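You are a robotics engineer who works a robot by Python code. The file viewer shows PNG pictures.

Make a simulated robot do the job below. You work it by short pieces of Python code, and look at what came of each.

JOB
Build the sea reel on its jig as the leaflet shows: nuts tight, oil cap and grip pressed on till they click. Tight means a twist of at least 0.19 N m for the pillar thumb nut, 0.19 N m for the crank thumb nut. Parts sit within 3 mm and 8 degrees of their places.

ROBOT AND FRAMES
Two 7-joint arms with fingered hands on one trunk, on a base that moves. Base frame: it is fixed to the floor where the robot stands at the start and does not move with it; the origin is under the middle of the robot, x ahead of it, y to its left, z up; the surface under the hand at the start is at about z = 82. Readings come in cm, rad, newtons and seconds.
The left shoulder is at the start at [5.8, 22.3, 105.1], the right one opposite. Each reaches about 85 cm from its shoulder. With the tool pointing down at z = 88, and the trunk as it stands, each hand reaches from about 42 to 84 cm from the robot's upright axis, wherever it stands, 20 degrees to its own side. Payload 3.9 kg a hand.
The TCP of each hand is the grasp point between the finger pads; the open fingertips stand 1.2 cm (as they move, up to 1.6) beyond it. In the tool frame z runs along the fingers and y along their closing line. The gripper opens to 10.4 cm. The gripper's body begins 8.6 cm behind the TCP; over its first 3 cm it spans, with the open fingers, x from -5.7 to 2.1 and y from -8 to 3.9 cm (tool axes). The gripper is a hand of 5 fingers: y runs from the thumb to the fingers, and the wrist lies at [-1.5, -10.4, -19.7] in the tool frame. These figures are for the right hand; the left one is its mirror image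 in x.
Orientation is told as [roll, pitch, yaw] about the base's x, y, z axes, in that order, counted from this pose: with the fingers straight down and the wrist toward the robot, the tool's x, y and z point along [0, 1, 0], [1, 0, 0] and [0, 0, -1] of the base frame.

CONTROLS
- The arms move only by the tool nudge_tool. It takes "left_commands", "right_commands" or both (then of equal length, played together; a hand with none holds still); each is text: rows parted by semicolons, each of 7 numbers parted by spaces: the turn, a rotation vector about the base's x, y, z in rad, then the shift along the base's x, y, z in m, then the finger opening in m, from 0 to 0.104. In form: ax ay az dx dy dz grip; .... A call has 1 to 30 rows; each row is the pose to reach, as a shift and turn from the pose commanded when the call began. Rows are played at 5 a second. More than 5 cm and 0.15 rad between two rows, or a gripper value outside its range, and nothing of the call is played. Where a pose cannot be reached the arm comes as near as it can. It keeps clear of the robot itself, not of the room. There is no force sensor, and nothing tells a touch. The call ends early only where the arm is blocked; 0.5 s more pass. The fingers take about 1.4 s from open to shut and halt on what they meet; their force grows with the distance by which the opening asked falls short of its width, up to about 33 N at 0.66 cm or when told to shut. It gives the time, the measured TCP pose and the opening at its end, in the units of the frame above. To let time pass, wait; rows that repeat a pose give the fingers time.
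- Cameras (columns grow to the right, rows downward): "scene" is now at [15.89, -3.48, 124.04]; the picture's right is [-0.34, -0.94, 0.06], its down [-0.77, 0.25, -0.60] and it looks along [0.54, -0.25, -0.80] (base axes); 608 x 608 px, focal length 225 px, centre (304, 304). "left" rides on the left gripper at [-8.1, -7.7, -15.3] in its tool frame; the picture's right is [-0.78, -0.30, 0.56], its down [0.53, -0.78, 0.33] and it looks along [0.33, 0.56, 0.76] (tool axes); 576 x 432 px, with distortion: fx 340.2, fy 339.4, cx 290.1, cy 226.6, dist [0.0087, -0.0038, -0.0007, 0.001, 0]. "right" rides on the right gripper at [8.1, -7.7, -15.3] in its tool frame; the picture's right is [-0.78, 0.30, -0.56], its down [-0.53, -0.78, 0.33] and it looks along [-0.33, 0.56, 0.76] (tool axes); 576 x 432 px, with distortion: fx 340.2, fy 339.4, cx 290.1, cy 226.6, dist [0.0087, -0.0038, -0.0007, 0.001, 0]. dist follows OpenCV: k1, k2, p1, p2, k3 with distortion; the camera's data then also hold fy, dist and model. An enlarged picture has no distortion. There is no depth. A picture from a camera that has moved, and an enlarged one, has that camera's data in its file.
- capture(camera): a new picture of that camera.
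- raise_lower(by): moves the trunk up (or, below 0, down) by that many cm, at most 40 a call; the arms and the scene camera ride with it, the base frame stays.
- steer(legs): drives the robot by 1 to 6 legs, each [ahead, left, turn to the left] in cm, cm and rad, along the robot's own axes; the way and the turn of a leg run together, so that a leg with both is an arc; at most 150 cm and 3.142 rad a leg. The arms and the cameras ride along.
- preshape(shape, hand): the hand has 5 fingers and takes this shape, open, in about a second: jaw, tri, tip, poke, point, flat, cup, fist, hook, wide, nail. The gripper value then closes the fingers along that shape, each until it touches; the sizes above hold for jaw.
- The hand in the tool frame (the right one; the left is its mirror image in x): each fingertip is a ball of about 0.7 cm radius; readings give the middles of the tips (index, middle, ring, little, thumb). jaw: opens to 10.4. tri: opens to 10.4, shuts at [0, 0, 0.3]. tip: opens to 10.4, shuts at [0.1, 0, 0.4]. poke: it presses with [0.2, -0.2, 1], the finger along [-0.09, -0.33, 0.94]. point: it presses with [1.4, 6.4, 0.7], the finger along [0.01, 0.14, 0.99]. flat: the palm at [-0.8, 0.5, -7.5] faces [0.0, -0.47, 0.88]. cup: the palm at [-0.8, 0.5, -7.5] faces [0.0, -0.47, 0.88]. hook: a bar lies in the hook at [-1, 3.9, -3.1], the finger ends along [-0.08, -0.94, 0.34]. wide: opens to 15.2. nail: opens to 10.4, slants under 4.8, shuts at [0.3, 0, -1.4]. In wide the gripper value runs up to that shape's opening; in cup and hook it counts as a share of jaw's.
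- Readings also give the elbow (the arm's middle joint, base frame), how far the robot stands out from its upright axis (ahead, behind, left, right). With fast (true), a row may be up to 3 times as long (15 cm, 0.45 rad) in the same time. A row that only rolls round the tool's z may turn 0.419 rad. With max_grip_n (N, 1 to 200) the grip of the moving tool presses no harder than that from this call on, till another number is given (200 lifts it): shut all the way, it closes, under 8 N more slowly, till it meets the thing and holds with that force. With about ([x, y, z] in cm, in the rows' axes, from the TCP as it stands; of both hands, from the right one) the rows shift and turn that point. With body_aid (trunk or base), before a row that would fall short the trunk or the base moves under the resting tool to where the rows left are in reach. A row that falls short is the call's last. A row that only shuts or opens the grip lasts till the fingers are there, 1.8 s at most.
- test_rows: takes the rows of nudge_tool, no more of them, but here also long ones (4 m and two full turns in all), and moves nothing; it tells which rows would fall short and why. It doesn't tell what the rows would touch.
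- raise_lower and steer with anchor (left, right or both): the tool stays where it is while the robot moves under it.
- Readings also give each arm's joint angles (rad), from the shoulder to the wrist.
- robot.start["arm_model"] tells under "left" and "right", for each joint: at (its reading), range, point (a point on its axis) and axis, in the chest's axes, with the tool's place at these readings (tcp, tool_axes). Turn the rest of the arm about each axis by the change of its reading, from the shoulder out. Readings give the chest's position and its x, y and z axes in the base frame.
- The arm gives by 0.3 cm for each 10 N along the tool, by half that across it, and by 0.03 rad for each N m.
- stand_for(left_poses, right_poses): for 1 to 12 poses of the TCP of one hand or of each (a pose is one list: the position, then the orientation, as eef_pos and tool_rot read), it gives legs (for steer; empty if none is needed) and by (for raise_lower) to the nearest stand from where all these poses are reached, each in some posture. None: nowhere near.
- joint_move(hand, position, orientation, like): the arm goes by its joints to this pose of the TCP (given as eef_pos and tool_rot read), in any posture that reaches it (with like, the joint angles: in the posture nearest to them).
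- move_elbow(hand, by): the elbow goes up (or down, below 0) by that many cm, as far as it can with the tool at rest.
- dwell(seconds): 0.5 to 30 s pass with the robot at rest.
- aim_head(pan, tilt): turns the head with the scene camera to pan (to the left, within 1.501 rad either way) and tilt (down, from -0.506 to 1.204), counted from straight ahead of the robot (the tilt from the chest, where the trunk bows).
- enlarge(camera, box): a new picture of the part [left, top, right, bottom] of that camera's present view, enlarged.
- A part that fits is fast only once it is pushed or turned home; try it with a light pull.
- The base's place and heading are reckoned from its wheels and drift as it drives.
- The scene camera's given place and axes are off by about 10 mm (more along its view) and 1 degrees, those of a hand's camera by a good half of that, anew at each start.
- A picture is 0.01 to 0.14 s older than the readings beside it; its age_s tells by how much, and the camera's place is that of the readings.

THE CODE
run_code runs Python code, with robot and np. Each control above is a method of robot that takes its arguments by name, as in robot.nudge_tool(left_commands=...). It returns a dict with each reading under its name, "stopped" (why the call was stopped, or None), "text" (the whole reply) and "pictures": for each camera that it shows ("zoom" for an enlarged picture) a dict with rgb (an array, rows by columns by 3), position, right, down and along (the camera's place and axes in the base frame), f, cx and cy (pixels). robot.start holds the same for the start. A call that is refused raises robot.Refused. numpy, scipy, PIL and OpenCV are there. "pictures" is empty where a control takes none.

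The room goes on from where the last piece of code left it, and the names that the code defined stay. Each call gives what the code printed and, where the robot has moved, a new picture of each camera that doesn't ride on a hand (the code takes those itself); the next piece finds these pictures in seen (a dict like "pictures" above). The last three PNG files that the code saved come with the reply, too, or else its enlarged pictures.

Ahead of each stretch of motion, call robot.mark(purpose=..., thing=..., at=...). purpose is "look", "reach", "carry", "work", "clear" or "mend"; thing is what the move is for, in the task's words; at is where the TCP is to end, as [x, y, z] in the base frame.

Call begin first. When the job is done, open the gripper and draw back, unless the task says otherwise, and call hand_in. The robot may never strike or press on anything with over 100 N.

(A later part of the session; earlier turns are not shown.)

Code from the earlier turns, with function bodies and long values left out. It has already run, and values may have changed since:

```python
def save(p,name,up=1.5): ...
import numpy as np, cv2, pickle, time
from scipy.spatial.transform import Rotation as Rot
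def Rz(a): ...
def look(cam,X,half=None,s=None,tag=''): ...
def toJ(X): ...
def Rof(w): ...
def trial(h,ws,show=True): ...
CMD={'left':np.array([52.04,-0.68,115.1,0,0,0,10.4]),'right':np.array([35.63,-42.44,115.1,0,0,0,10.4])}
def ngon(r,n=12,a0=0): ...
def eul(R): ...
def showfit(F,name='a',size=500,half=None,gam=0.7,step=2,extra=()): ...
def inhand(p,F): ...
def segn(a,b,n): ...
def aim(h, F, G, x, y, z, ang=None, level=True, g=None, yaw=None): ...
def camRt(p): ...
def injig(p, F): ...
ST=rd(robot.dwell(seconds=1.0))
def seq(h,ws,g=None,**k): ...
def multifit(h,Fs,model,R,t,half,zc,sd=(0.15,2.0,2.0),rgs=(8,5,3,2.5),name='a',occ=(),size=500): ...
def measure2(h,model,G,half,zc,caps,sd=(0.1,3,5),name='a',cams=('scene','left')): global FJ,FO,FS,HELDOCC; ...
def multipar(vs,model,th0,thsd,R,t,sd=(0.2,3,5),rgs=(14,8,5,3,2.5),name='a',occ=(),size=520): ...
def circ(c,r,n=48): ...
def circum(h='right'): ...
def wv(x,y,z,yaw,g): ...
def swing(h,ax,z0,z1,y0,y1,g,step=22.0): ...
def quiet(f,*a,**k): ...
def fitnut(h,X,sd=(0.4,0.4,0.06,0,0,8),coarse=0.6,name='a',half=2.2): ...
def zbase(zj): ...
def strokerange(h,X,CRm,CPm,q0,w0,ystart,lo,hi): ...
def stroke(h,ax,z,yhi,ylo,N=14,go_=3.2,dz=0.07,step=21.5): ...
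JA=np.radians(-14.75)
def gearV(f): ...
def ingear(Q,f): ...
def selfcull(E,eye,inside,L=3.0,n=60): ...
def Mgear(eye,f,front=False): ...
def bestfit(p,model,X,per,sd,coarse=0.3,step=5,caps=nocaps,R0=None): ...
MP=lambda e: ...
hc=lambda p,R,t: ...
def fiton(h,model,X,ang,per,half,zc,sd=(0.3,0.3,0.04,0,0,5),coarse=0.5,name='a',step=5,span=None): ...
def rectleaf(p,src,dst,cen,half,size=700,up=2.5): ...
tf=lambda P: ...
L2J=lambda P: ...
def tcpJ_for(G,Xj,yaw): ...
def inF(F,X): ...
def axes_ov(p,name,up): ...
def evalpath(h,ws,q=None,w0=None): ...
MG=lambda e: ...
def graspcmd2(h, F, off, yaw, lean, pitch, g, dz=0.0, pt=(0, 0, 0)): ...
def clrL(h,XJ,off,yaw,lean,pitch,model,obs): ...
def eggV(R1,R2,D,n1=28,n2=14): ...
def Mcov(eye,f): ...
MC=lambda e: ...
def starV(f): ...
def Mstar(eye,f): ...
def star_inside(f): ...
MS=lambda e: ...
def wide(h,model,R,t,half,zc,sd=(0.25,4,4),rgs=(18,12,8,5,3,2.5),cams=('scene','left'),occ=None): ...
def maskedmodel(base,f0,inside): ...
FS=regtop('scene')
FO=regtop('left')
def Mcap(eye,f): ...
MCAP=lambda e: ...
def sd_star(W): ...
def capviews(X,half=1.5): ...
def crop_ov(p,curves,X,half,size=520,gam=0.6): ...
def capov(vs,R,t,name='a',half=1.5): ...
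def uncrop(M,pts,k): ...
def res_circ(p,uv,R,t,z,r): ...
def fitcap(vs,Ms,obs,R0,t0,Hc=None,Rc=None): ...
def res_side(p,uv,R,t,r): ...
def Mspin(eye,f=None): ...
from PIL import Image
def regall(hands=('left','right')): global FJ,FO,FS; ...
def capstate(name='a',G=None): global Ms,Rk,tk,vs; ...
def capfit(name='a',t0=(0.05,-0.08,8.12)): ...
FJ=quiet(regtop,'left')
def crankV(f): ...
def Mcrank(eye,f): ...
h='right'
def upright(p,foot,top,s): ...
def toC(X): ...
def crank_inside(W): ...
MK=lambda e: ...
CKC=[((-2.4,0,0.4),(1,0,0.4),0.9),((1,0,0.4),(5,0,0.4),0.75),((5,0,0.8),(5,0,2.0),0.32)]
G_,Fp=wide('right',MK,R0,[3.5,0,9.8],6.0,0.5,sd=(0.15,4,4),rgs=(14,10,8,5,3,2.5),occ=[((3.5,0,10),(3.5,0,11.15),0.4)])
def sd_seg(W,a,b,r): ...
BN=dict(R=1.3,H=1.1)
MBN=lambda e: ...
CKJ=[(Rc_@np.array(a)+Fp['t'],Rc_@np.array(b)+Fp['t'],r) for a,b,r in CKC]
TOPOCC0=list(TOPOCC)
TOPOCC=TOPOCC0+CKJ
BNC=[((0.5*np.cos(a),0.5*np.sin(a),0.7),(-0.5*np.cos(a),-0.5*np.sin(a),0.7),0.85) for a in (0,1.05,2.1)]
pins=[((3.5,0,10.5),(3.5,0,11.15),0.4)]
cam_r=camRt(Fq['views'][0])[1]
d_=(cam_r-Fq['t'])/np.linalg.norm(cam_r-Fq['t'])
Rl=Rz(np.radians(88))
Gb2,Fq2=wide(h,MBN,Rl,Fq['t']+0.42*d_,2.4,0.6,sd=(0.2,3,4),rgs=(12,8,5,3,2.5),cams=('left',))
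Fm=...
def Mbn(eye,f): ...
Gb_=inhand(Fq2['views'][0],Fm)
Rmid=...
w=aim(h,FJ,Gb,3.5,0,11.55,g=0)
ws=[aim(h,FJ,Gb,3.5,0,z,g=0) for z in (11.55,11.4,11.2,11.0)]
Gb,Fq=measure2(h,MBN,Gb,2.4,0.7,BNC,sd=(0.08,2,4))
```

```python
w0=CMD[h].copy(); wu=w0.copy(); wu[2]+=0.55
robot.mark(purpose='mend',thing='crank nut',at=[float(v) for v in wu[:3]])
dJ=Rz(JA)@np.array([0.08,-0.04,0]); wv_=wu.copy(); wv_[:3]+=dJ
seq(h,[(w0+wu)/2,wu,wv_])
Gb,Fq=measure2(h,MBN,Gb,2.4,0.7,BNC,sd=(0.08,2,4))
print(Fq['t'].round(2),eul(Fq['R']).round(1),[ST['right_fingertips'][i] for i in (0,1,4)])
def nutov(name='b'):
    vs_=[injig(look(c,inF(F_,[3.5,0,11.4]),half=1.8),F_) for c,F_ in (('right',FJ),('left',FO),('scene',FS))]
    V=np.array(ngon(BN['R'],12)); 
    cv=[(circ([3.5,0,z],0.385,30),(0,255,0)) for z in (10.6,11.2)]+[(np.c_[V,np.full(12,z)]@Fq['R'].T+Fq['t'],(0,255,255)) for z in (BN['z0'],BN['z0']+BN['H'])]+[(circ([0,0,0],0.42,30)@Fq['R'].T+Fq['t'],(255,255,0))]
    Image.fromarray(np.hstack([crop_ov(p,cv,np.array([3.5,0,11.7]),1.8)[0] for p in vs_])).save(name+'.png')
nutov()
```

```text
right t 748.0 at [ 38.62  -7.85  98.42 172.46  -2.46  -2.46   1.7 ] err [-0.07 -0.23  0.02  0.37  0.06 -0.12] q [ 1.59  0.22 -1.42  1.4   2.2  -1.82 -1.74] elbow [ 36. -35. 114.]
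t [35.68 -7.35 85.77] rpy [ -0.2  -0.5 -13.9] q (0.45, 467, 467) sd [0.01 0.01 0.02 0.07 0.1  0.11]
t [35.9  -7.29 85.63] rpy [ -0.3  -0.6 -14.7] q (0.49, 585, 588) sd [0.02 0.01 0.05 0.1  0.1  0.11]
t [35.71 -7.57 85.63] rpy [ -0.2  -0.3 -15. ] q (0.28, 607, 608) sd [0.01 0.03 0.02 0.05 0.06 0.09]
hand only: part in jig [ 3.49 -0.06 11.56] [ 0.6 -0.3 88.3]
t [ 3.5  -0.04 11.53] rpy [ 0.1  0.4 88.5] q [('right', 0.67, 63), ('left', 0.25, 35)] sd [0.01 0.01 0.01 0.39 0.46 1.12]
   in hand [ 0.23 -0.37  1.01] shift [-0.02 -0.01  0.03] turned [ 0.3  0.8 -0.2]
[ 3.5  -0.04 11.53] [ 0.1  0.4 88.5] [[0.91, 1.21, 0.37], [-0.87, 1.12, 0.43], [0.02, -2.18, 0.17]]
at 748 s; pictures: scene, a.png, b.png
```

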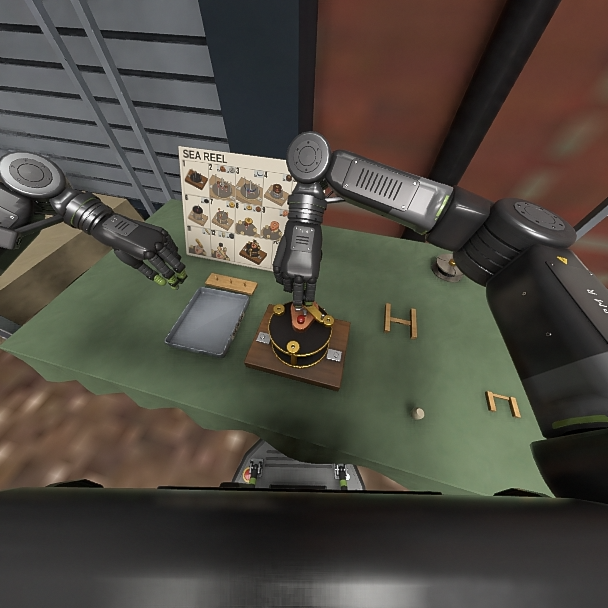

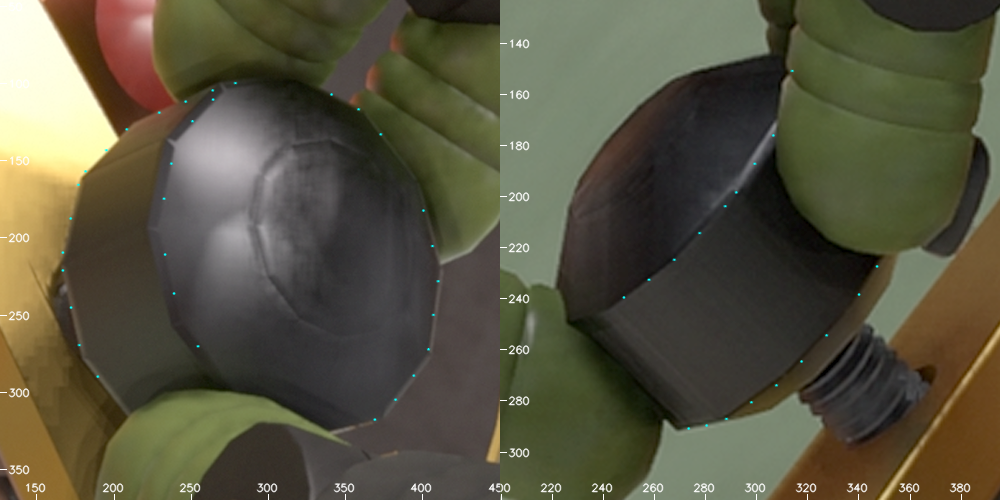

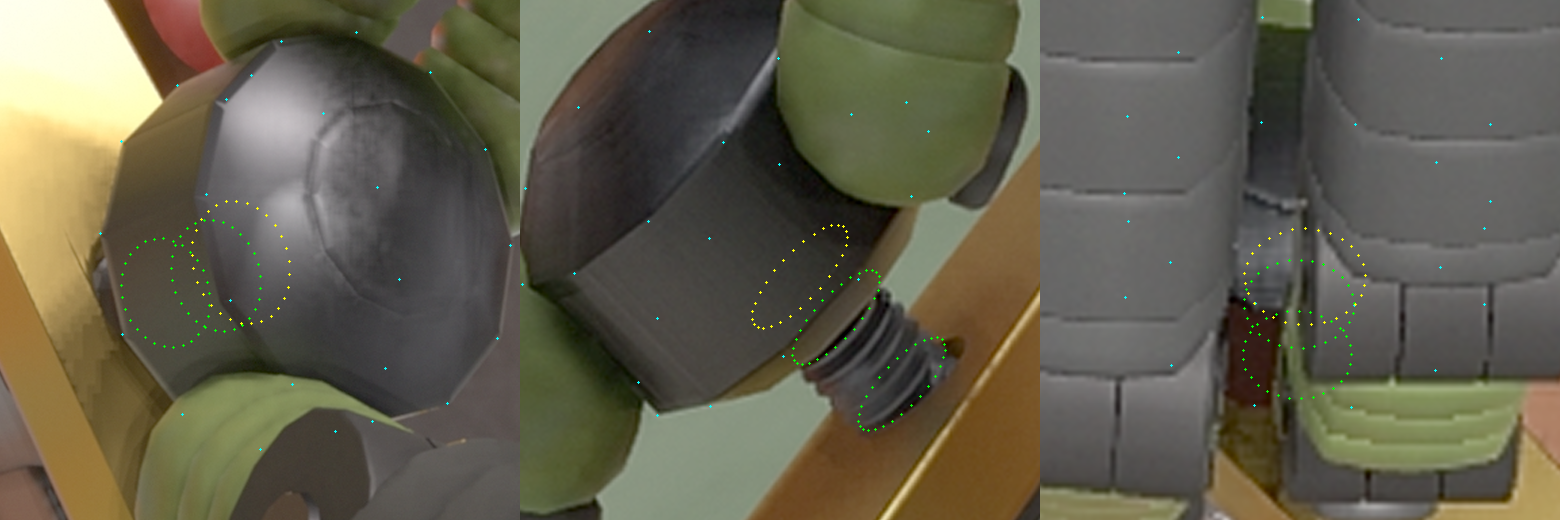

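```python
w0=CMD[h].copy(); ws=[]
for dz in (0.12,0.24,0.36):
    w=w0.copy(); w[2]-=dz; w[:3]+=Rz(JA)@np.array([0,0.02,0]); ws.append(w)
robot.mark(purpose='carry',thing='crank nut',at=[float(v) for v in ws[-1][:3]])
seq(h,ws)
Gb,Fq=measure2(h,MBN,Gb,2.4,0.7,BNC,sd=(0.08,2,4))
print(Fq['t'].round(2),eul(Fq['R']).round(1),[ST['right_fingertips'][i] for i in (0,1,4)])
nutov()
```

```text
right t 748.8 at [ 38.74  -7.96  98.14 172.4   -2.41  -2.46   1.7 ] err [ 0.04 -0.36  0.1   0.32  0.11 -0.12] q [ 1.58  0.22 -1.42  1.4   2.19 -1.82 -1.74] elbow [ 36. -35. 114.]
t [35.76 -7.37 85.71] rpy [ -0.2  -0.4 -13.9] q (0.28, 462, 462) sd [0.01 0.01 0.02 0.07 0.1  0.11]
t [35.92 -7.28 85.62] rpy [ -0.3  -0.6 -14.7] q (0.49, 585, 589) sd [0.02 0.01 0.05 0.1  0.1  0.11]
t [35.74 -7.61 85.56] rpy [ -0.2  -0.3 -15. ] q (0.43, 605, 608) sd [0.01 0.03 0.02 0.05 0.06 0.09]
hand only: part in jig [ 3.54 -0.04 11.29] [ 0.1  0.4 88.5]
t [ 3.56 -0.06 11.31] rpy [-0.3  0.8 88.5] q [('right', 0.7, 66), ('left', 0.31, 33)] sd [0.01 0.01 0.01 0.4  0.47 1.15]
   in hand [ 0.24 -0.38  0.98] shift [ 0.02 -0.02 -0.02] turned [ 0.4  0.4 -0. ]
[ 3.56 -0.06 11.31] [-0.3  0.8 88.5] [[0.91, 1.21, 0.37], [-0.87, 1.12, 0.43], [0.02, -2.18, 0.17]]
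at 749 s; pictures: scene, a.png, b.png
```

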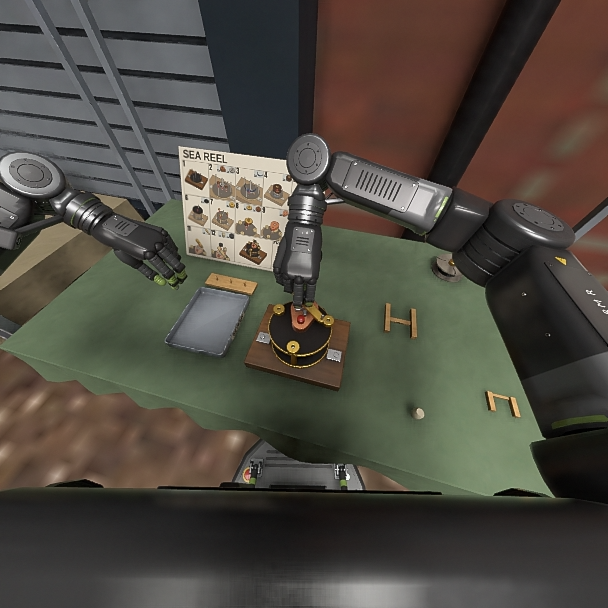

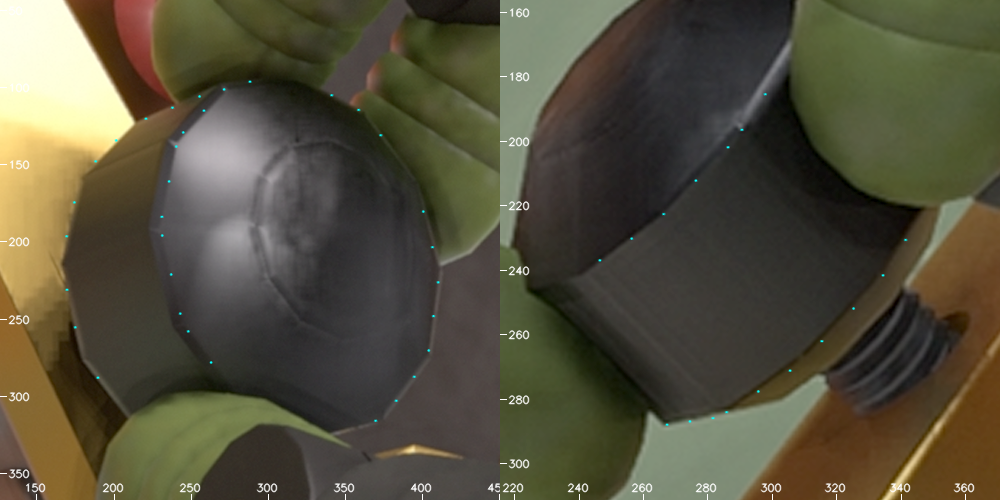

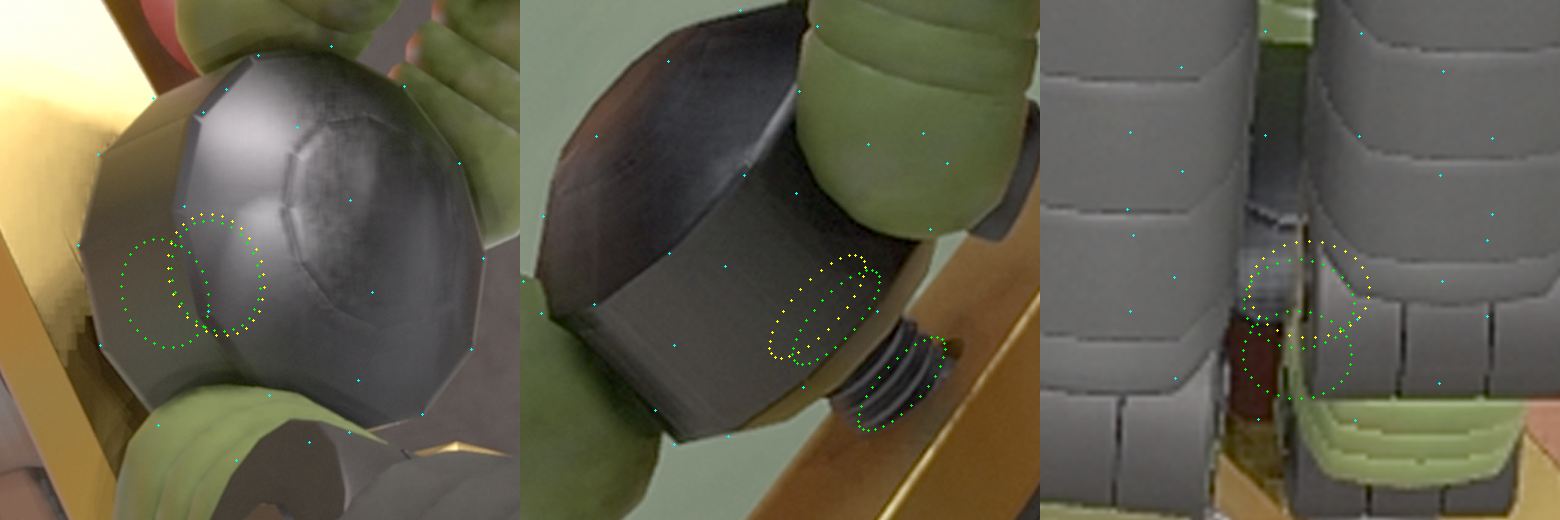

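```python
w0=CMD[h].copy(); ws=[]
for dz in (0.12,0.24,0.35):
    w=w0.copy(); w[2]-=dz; w[:3]+=Rz(JA)@np.array([-0.03,0.03,0]); ws.append(w)
robot.mark(purpose='carry',thing='crank nut',at=[float(v) for v in ws[-1][:3]])
seq(h,ws)
Gb,Fq=measure2(h,MBN,Gb,2.4,0.7,BNC,sd=(0.08,2,4))
print(Fq['t'].round(2),eul(Fq['R']).round(1),[ST['right_fingertips'][i] for i in (0,1,4)])
save(look('left',inF(FO,[3.5,0,11]),half=2.5),'b',1.5)
```

```text
right t 749.6 at [ 38.82  -7.98  97.92 172.46  -2.46  -2.41   1.7 ] err [ 0.14 -0.42  0.23  0.37  0.06 -0.07] q [ 1.58  0.22 -1.43  1.4   2.19 -1.82 -1.74] elbow [ 36. -35. 114.]
t [35.77 -7.37 85.69] rpy [ -0.2  -0.4 -14.4] q (0.3, 444, 463) sd [0.02 0.01 0.02 0.07 0.11 0.12]
t [35.9  -7.28 85.63] rpy [ -0.3  -0.6 -14.7] q (0.5, 585, 589) sd [0.02 0.01 0.05 0.1  0.1  0.11]
t [35.73 -7.57 85.61] rpy [ -0.3  -0.3 -15. ] q (0.27, 606, 608) sd [0.01 0.03 0.02 0.05 0.06 0.09]
hand only: part in jig [ 3.58 -0.03 11.05] [-0.4  0.7 89. ]
t [ 3.58 -0.07 11.02] rpy [-0.5  2.  89.2] q [('right', 0.68, 65), ('left', 0.26, 24)] sd [0.01 0.01 0.01 0.4  0.49 1.15]
   in hand [ 0.28 -0.38  1.01] shift [0.04 0.   0.03] turned [-0.2  1.3 -0.2]
[ 3.58 -0.07 11.02] [-0.5  2.  89.2] [[0.91, 1.21, 0.37], [-0.99, 1.01, 0.45], [0.02, -2.18, 0.17]]
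at 750 s; pictures: scene, a.png, b.png
```

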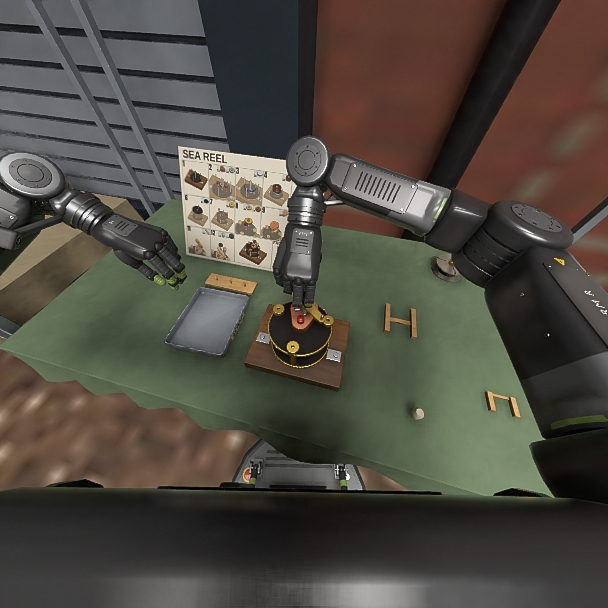

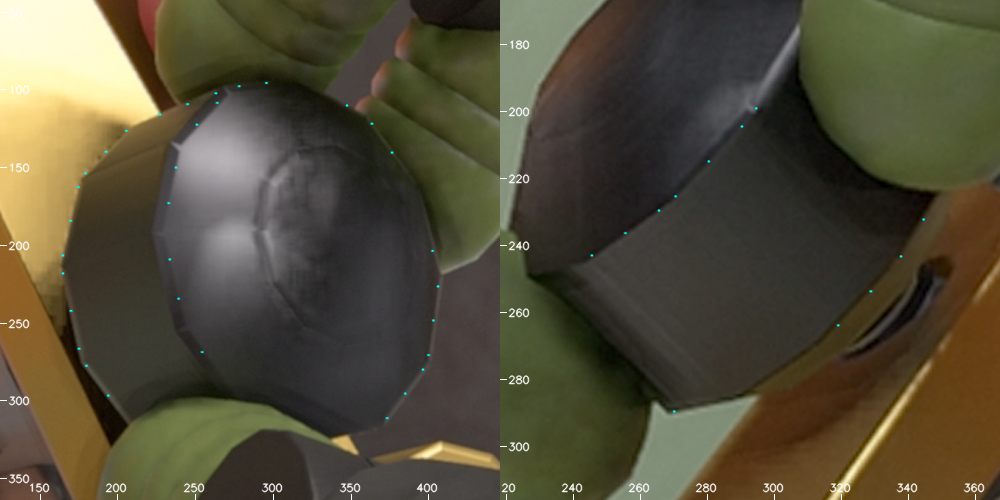

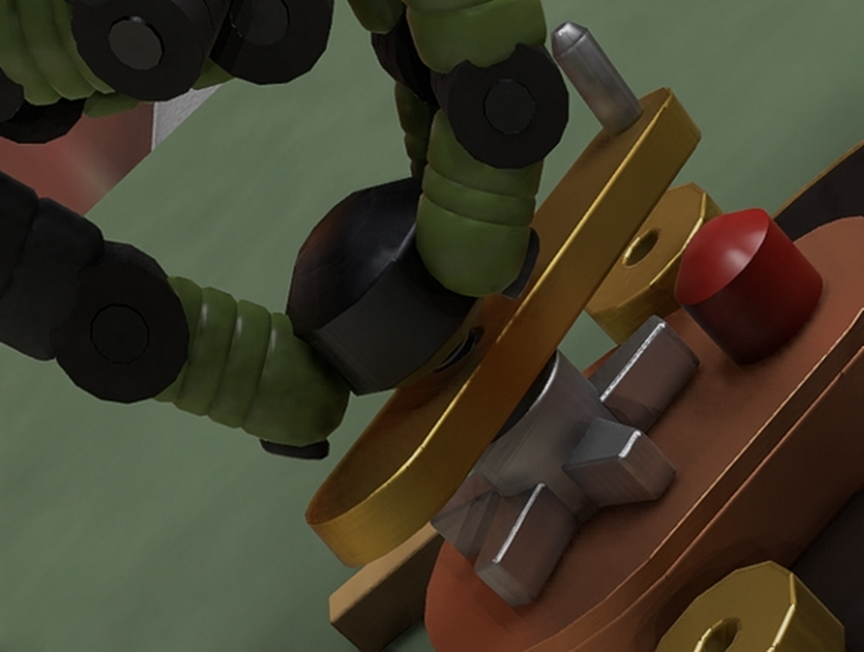

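```python
w=CMD[h].copy(); w[:3]+=Rz(JA)@np.array([0.06,-0.06,0]); w1=w.copy(); w1[2]-=0.05; w2=w.copy(); w2[2]-=0.12
robot.mark(purpose='carry',thing='crank nut',at=[float(v) for v in w2[:3]])
seq(h,[w1,w2])
Gb,Fq=measure2(h,MBN,Gb,2.4,0.7,BNC,sd=(0.08,2,4))
print(Fq['t'].round(2),eul(Fq['R']).round(1),[ST['right_fingertips'][i] for i in (0,1,4)])
```

```text
right t 750.0 at [ 38.84  -7.99  97.89 172.63  -2.46  -2.41   1.7 ] err [ 0.12 -0.35  0.32  0.55  0.06 -0.07] q [ 1.58  0.22 -1.43  1.39  2.19 -1.82 -1.75] elbow [ 36. -35. 114.]
t [35.81 -7.38 85.71] rpy [ -0.2  -0.5 -13.8] q (0.44, 462, 462) sd [0.01 0.01 0.02 0.07 0.1  0.11]
t [35.9  -7.26 85.63] rpy [ -0.3  -0.6 -14.7] q (0.51, 589, 590) sd [0.02 0.01 0.05 0.1  0.1  0.11]
t [35.72 -7.54 85.59] rpy [ -0.2  -0.3 -15. ] q (0.29, 605, 608) sd [0.01 0.03 0.02 0.05 0.06 0.09]
hand only: part in jig [ 3.58 -0.1  10.96] [-0.3  2.1 88.8]
t [ 3.6  -0.09 11.02] rpy [-0.5  2.2 88.9] q [('right', 0.47, 66), ('left', 0.2, 23)] sd [0.01 0.01 0.01 0.38 0.47 1.11]
   in hand [ 0.28 -0.39  0.96] shift [-0.   -0.01 -0.05] turned [ 0.1  0.1 -0.1]
[ 3.6  -0.09 11.02] [-0.5  2.2 88.9] [[0.91, 1.21, 0.37], [-0.99, 1.01, 0.45], [0.02, -2.18, 0.17]]
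at 750 s; pictures: scene, a.png
```

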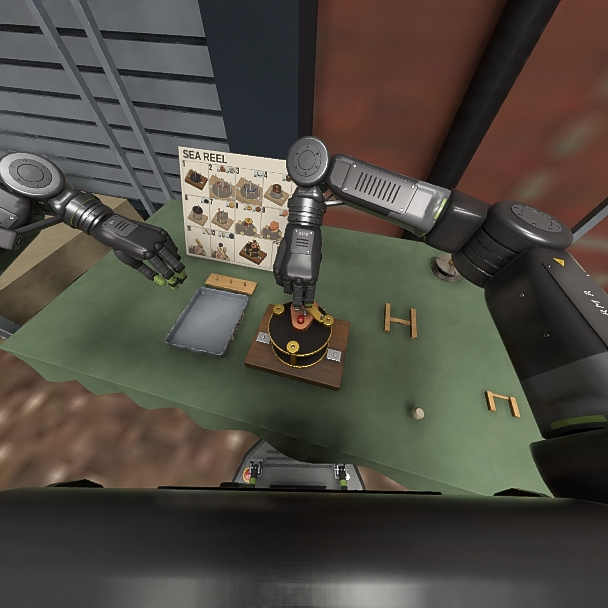

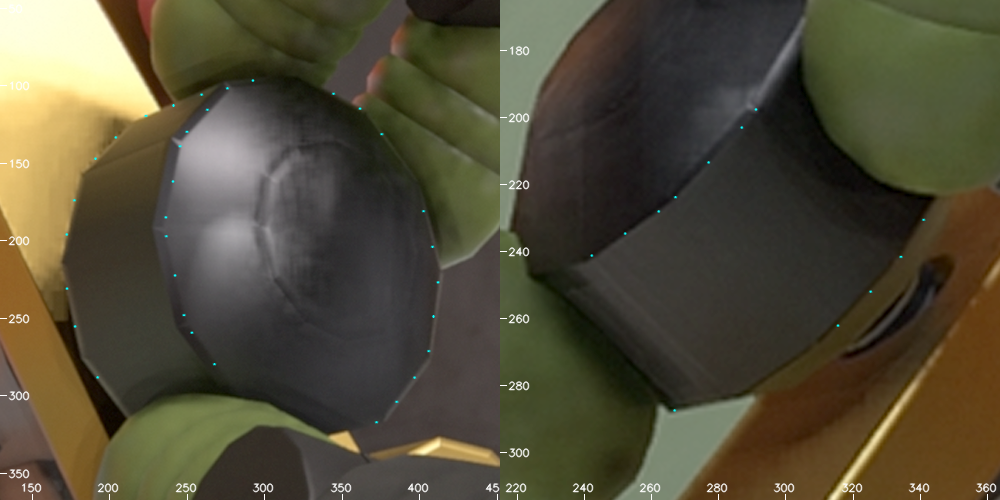

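```python
print(circum(h))
c0=CMD[h].copy(); X=c0[:3]+Rof(c0)@np.array([0.12,-0.38,0.35]); print(X.round(2),toJ(X).round(2))
ws=[]
for d,dz in ((-14,0.08),(-34,0.12),(-55,0.12)):
    w=c0.copy(); w[3]+=d; w[:3]=X+Rz(np.radians(d))@(c0[:3]-X); w[2]+=dz; ws.append(w)
robot.mark(purpose='work',thing='crank nut',at=[float(v) for v in ws[-1][:3]])
seq(h,ws)
Gb,Fq=measure2(h,MBN,Gb,2.4,0.7,BNC,sd=(0.08,2,5))
print(Fq['t'].round(2),eul(Fq['R']).round(1),[ST['right_fingertips'][i] for i in (0,1,4)],circum(h))
X2=CMD[h][:3]+Rof(CMD[h])@np.r_[circum(h)[0],0.35]; print(X2.round(2))
for y0,y1 in ((172,-62),):
    ws=[wv(X[0],X[1],98.2,y,0) for y in (CMD[h][3],y0,y1)]
    print(trial(h,ws,show=False)[1][:150])
```

```text
(array([ 0.118, -0.394]), np.float64(1.7887217508653686), np.float64(0.33))
[39.07 -7.79 97.2 ] [ 3.31  0.38 97.2 ]
right t 751.1 at [ 39.11  -7.76  97.74 117.63  -2.64  -2.29   1.69] err [ 0.12 -0.34  0.05  0.54 -0.11  0.05] q [ 1.59  0.53 -1.46  1.77  2.06 -1.19 -0.92] elbow [ 32. -45. 114.]
t [35.76 -7.32 85.76] rpy [ -0.2  -0.4 -14.4] q (0.51, 400, 413) sd [0.01 0.01 0.02 0.08 0.11 0.18]
t [35.92 -7.26 85.62] rpy [ -0.3  -0.6 -14.7] q (0.5, 582, 584) sd [0.02 0.01 0.05 0.1  0.1  0.11]
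t [35.77 -7.55 85.53] rpy [ -0.2  -0.3 -15. ] q (0.28, 603, 605) sd [0.01 0.03 0.02 0.05 0.06 0.09]
hand only: part in jig [ 3.47 -0.12 10.96] [-0.6  2.5 34.5]
t [ 3.55 -0.07 10.95] rpy [-0.4  1.4 37.5] q [('right', 0.51, 60), ('scene', 0.58, 59), ('left', 0.55, 18)] sd [0.01 0.02 0.01 0.41 0.52 1.11]
   in hand [ 0.18 -0.41  0.97] shift [-0.09 -0.01  0.01] turned [-0.1 -0.9 -3. ]
[ 3.55 -0.07 10.95] [-0.4  1.4 37.5] [[0.84, 1.18, 0.34], [-0.99, 1.01, 0.45], [-0.15, -2.07, 0.16]] (array([ 0.06 , -0.358]), np.float64(1.724649219091349), np.float64(0.3166666666666667))
[39.11 -7.75 97.32]
every row is in reach
at 751 s; pictures: scene, a.png
```

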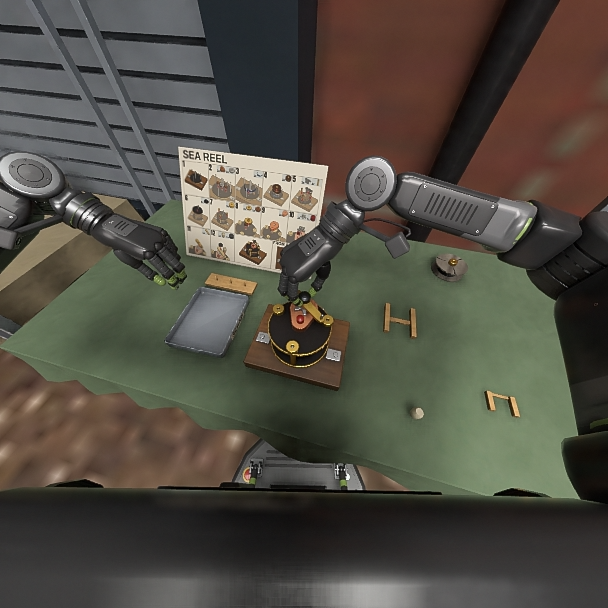

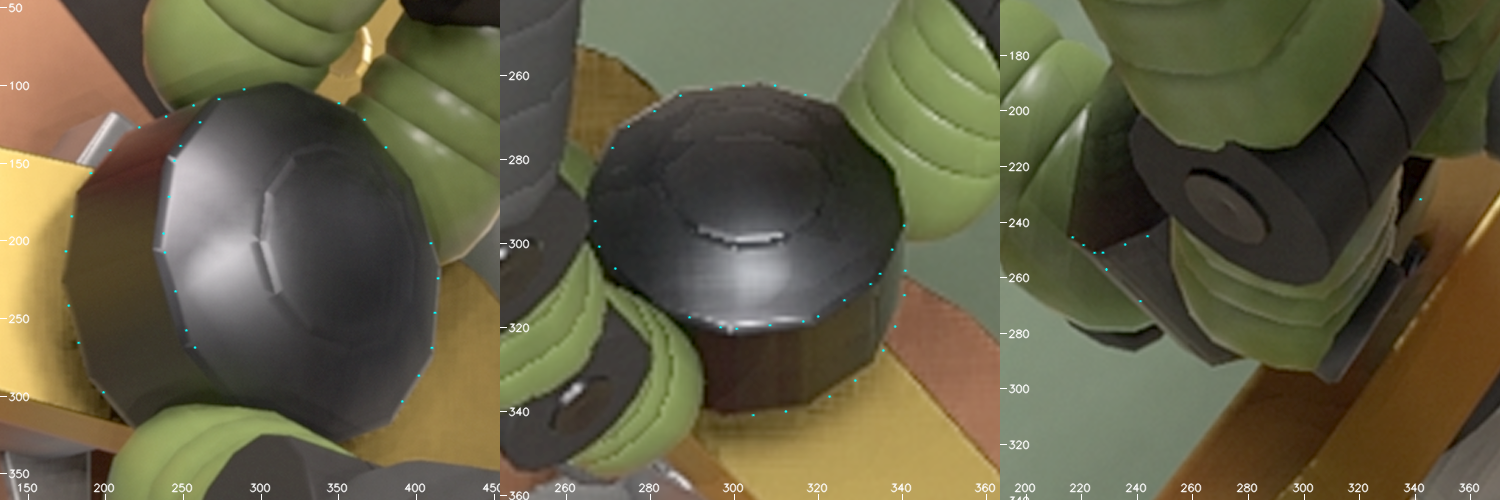

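```python
AX=np.array([39.1,-7.77]); TURN=52.0
def status(zn,name='a',crank=True):
    global Fc_,Fn_,TOPOCC
    regall(('right','left'))
    occ=[((3.5+0.5*np.cos(a),0.5*np.sin(a),zn+0.75),(3.5-0.5*np.cos(a),-0.5*np.sin(a),zn+0.75),0.9) for a in (0,1.05,2.1)]
    if crank:
        G_,Fc_=wide('right',MK,Fc_['R'],Fc_['t'],6.0,0.5,sd=(0.1,3,4),rgs=(10,8,5,3,2.5),occ=occ)
        TOPOCC=TOPOCC0+[(Fc_['R']@np.array(a)+Fc_['t'],Fc_['R']@np.array(b)+Fc_['t'],r) for a,b,r in CKC]
    print('tips',[ST['right_fingertips'][i] for i in (0,1,4)],'gap',ST['right_finger_gap'],'err',(np.array(ST['right_eef_pos'])-CMD['right'][:3]).round(2))
def nutfit(zn,name='b'):
    Fs={'right':FJ,'scene':FS,'left':FO}; res=[]
    for a0 in (0,7.5,15,22.5):
        G_,F_=quiet(multifit,'right',Fs,MBN,Rz(np.radians(a0)),np.array([3.53,-0.04,zn]),2.2,0.7,sd=(0.08,1,6),rgs=(8,5,3,2.5),name=name,occ=CKJ[2:])
        res.append((np.mean([q[1] for q in F_['q']]),a0,F_))
    F_=min(res,key=lambda r:r[0])[2]; showfit(F_,name,500)
    print('nut',F_['t'].round(2),'ang',[(round(eul(r[2]['R'])[2]%30,1),round(r[0],2)) for r in res],F_['q']); return F_
Fc_=Fp
robot.mark(purpose='work',thing='crank nut',at=[39.1,-7.77,98.0])
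stroke(h,AX,98.04,170,-62,N=14,go_=3.3,dz=0.065); TURN+=232
status(10.88); Fn_=nutfit(10.88)
```

```text
Traceback (most recent call last):
  File "code444", line 19, in <module>
    stroke(h,AX,98.04,170,-62,N=14,go_=3.3,dz=0.065); TURN+=232
    ~~~~~~^^^^^^^^^^^^^^^^^^^^^^^^^^^^^^^^^^^^^^^^^^
  File "code307", line 6, in stroke
    return seq(h,W,max_grip_n=N)
  File "code150", line 7, in seq
    r=play(h,W,**k); stat(h); return r
Refused: row 2 steps farther than a row can; nothing moved
at 751 s; pictures: scene
```

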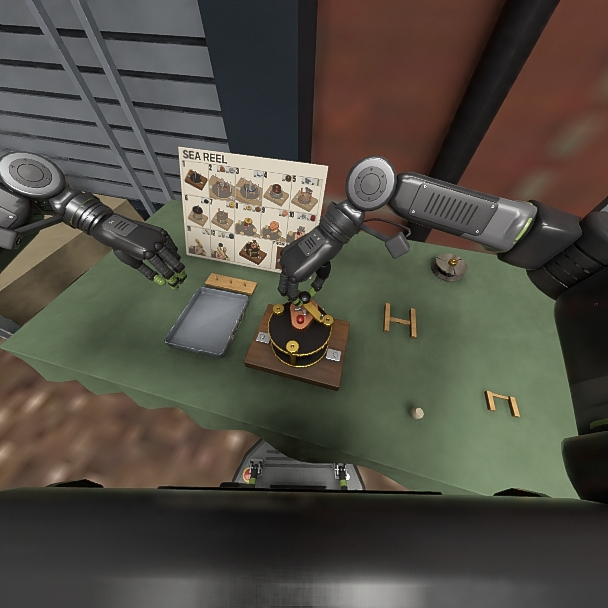

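```python
c=CMD[h].copy(); w1=c.copy(); w1[6]=3.3
w2=wv(AX[0],AX[1],97.9,c[3]+6,3.3)
W=[w1,w2]+swing(h,AX,97.9,98.04,c[3]+6,170,3.3,step=23.5)+[wv(AX[0],AX[1],98.04,170,0)]*2+swing(h,AX,98.04,97.975,170,-62,0,step=21.5)
robot.mark(purpose='work',thing='crank nut',at=[39.1,-7.77,98.0])
seq(h,W,max_grip_n=14); TURN=52+232
status(10.88); Fn_=nutfit(10.88)
```

```text
right t 756.9 at [ 38.91  -8.36  97.92 -61.82   0.06  -0.06   1.94] err [-0.19 -0.59 -0.05  0.18  0.06 -0.06] q [ 2.06 -0.   -1.88  1.82  1.7  -1.78  2.76] elbow [ 33. -28. 129.]
jig [([35.76, -7.42, 85.63], 0.28), ([35.9, -7.34, 85.51], 0.46), ([35.81, -7.61, 85.53], 0.28)]
t [3.54 0.01 9.83] rpy [  -1.1    8.6 -123.8] q [('right', 0.48, 77), ('scene', 0.28, 107), ('left', 0.36, 155)] sd [0.01 0.01 0.01 0.23 0.35 0.14]
tips [[0.87, 1.69, 0.42], [-1.01, 1.41, 0.29], [0.05, -1.6, 0.24]] gap 1.94 err [-0.19 -0.59 -0.05]
t [ 3.56 -0.03 10.91] rpy [-0.7  0.7 20.8] q [('right', 0.47, 49), ('scene', 0.51, 48), ('left', 0.53, 41)] sd [0.01 0.01 0.01 0.37 0.44 1.1 ]
nut [ 3.56 -0.03 10.91] ang [(np.float64(24.0), np.float64(0.55)), (np.float64(11.3), np.float64(0.72)), (np.float64(19.2), np.float64(0.52)), (np.float64(20.8), np.float64(0.5))] [('right', 0.47, 49), ('scene', 0.51, 48), ('left', 0.53, 41)]
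at 757 s; pictures: scene, a.png, b.png
```

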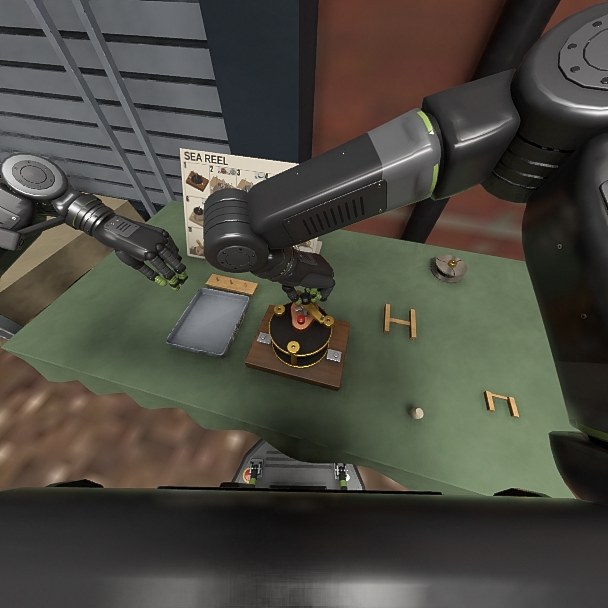

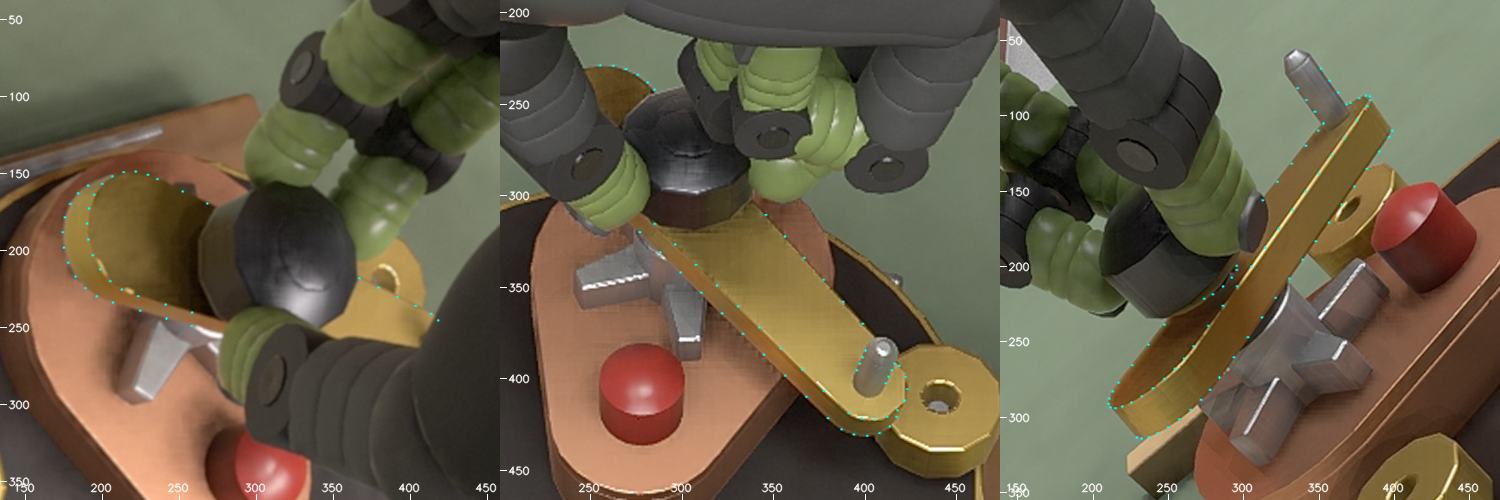

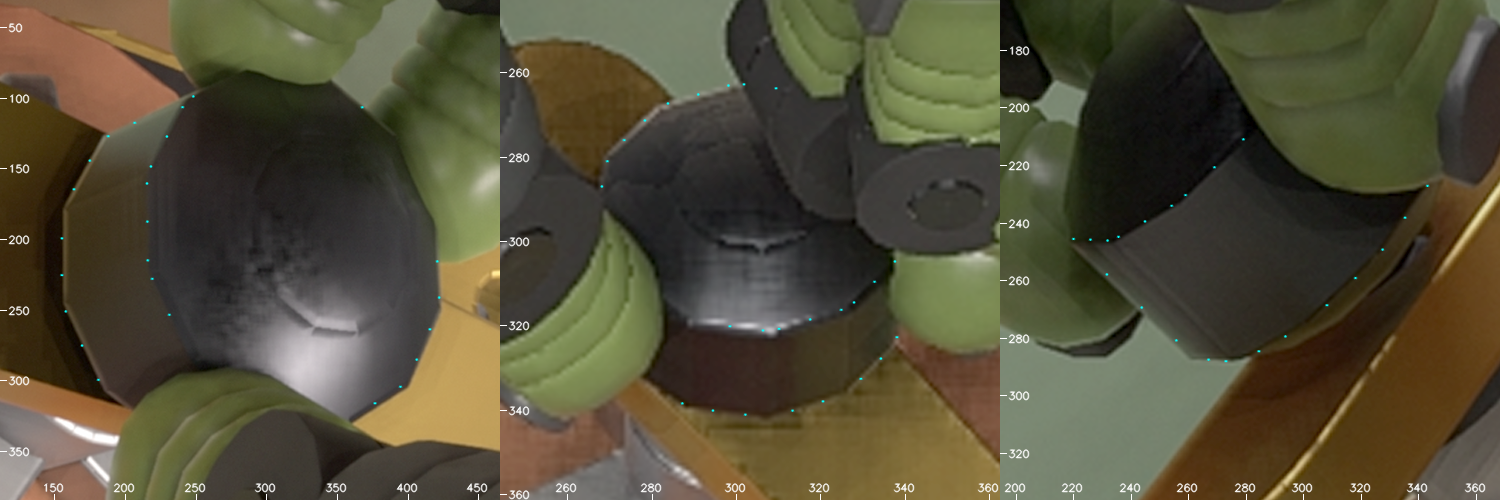

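```python
stroke(h,AX,97.98,170,-62,N=14,go_=3.3,dz=0.065); TURN+=228
status(10.85); Fn_=nutfit(10.85); print(TURN)
```

```text
right t 764.7 at [ 39.02  -8.22  97.91 -61.71  -0.29   0.     1.81] err [-0.08 -0.45 -0.01  0.29 -0.29  0.  ] q [ 2.08 -0.   -1.9   1.82  1.72 -1.77  2.75] elbow [ 33. -28. 129.]
jig [([35.75, -7.35, 85.72], 0.26), ([35.88, -7.3, 85.52], 0.49), ([35.74, -7.6, 85.61], 0.29)]
t [3.54 0.02 9.84] rpy [  -1.1    8.8 -123.8] q [('right', 0.3, 83), ('scene', 0.26, 108), ('left', 0.29, 150)] sd [0.01 0.01 0.01 0.23 0.35 0.13]
tips [[0.8, 1.63, 0.38], [-0.99, 1.43, 0.35], [-0.09, -1.77, 0.37]] gap 1.81 err [-0.08 -0.45 -0.01]
t [ 3.55 -0.02 10.83] rpy [-0.8  0.5  2.9] q [('right', 0.29, 58), ('scene', 0.45, 48), ('left', 0.55, 35)] sd [0.01 0.01 0.01 0.34 0.43 0.94]
nut [ 3.55 -0.02 10.83] ang [(np.float64(2.9), np.float64(0.43)), (np.float64(3.4), np.float64(0.43)), (np.float64(10.6), np.float64(0.62)), (np.float64(27.5), np.float64(0.52))] [('right', 0.29, 58), ('scene', 0.45, 48), ('left', 0.55, 35)]
512
at 765 s; pictures: scene, a.png, b.png
```

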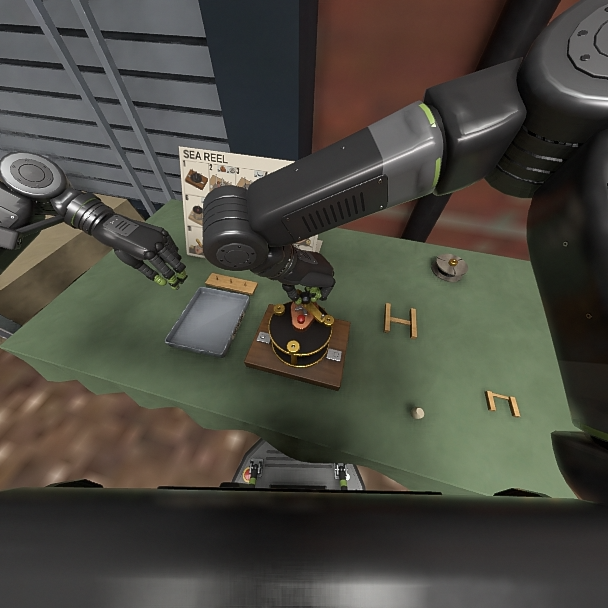

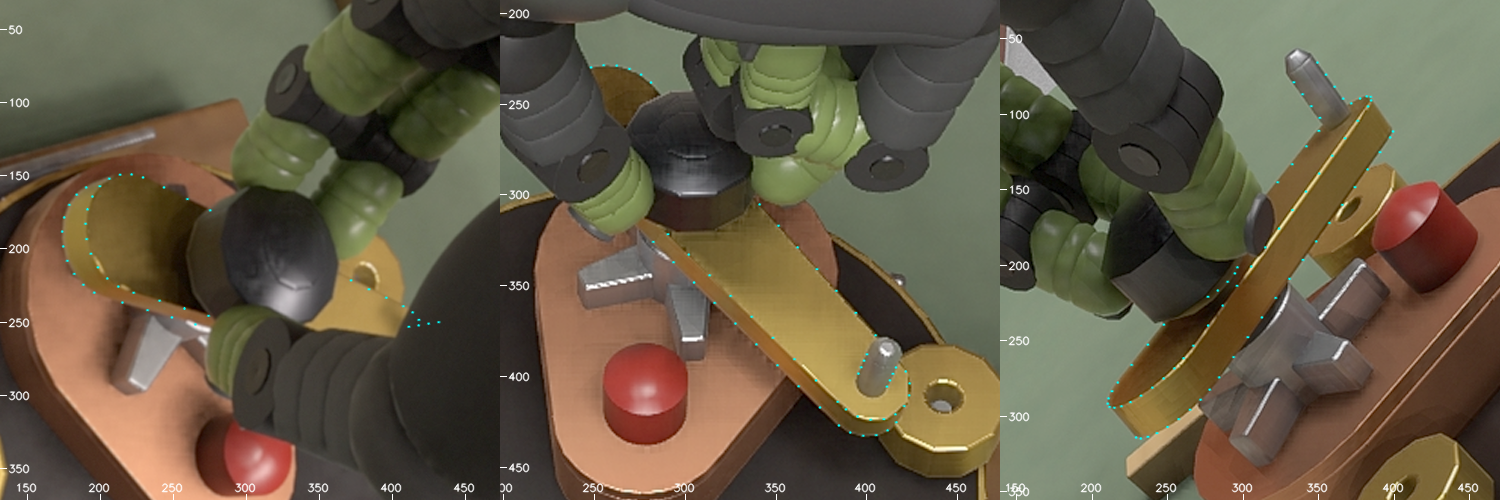

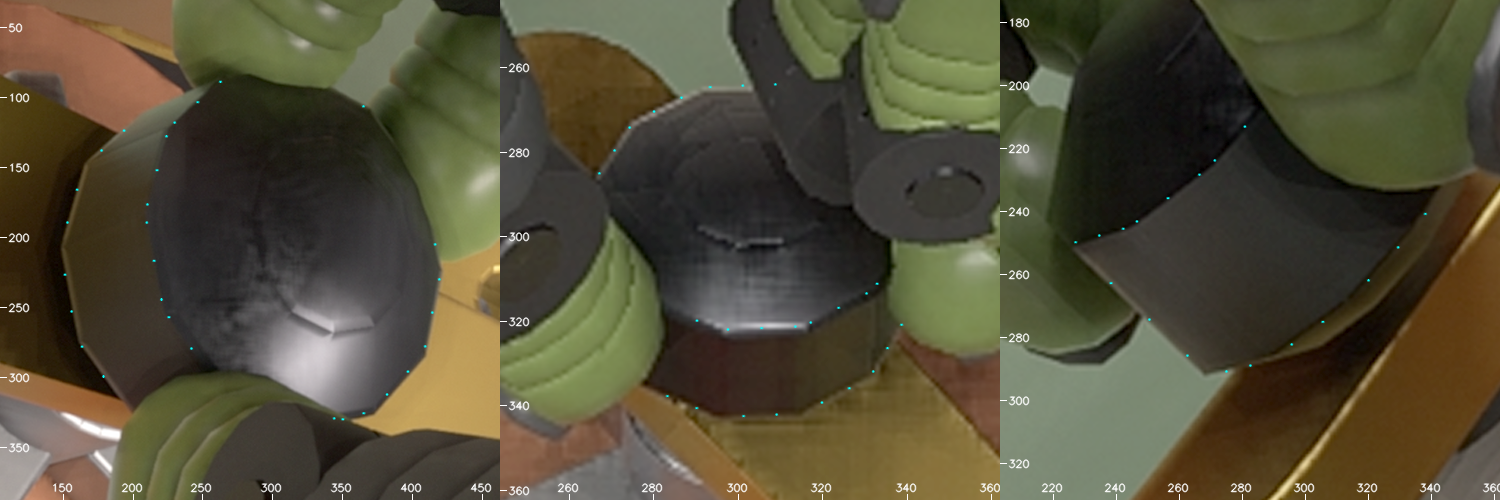

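```python
stroke(h,AX,97.92,170,-62,N=14,go_=3.3,dz=0.065); TURN+=228
status(10.78); Fn_=nutfit(10.78); print(TURN)
```

```text
right t 772.2 at [ 39.12  -8.3   97.92 -61.48   0.29  -0.17   1.88] err [ 0.02 -0.53  0.06  0.52  0.29 -0.17] q [ 2.08 -0.   -1.89  1.82  1.7  -1.77  2.76] elbow [ 33. -28. 128.]
jig [([35.7, -7.48, 85.7], 0.48), ([35.89, -7.33, 85.36], 0.39), ([35.67, -7.57, 85.49], 0.29)]
t [3.53 0.02 9.81] rpy [  -0.8    7.3 -123.7] q [('right', 0.34, 75), ('scene', 0.26, 107), ('left', 0.36, 150)] sd [0.01 0.01 0.01 0.24 0.36 0.13]
tips [[0.76, 1.52, 0.32], [-1.01, 1.46, 0.24], [-0.05, -1.74, 0.2]] gap 1.88 err [ 0.02 -0.53  0.06]
t [ 3.56  0.01 10.74] rpy [-0.4  0.6 21.3] q [('right', 0.46, 51), ('scene', 0.27, 50), ('left', 0.49, 46)] sd [0.01 0.01 0.01 0.37 0.44 1.1 ]
nut [ 3.56  0.01 10.74] ang [(np.float64(24.1), np.float64(0.45)), (np.float64(9.7), np.float64(0.63)), (np.float64(19.6), np.float64(0.49)), (np.float64(21.3), np.float64(0.41))] [('right', 0.46, 51), ('scene', 0.27, 50), ('left', 0.49, 46)]
740
at 772 s; pictures: scene, a.png, b.png
```

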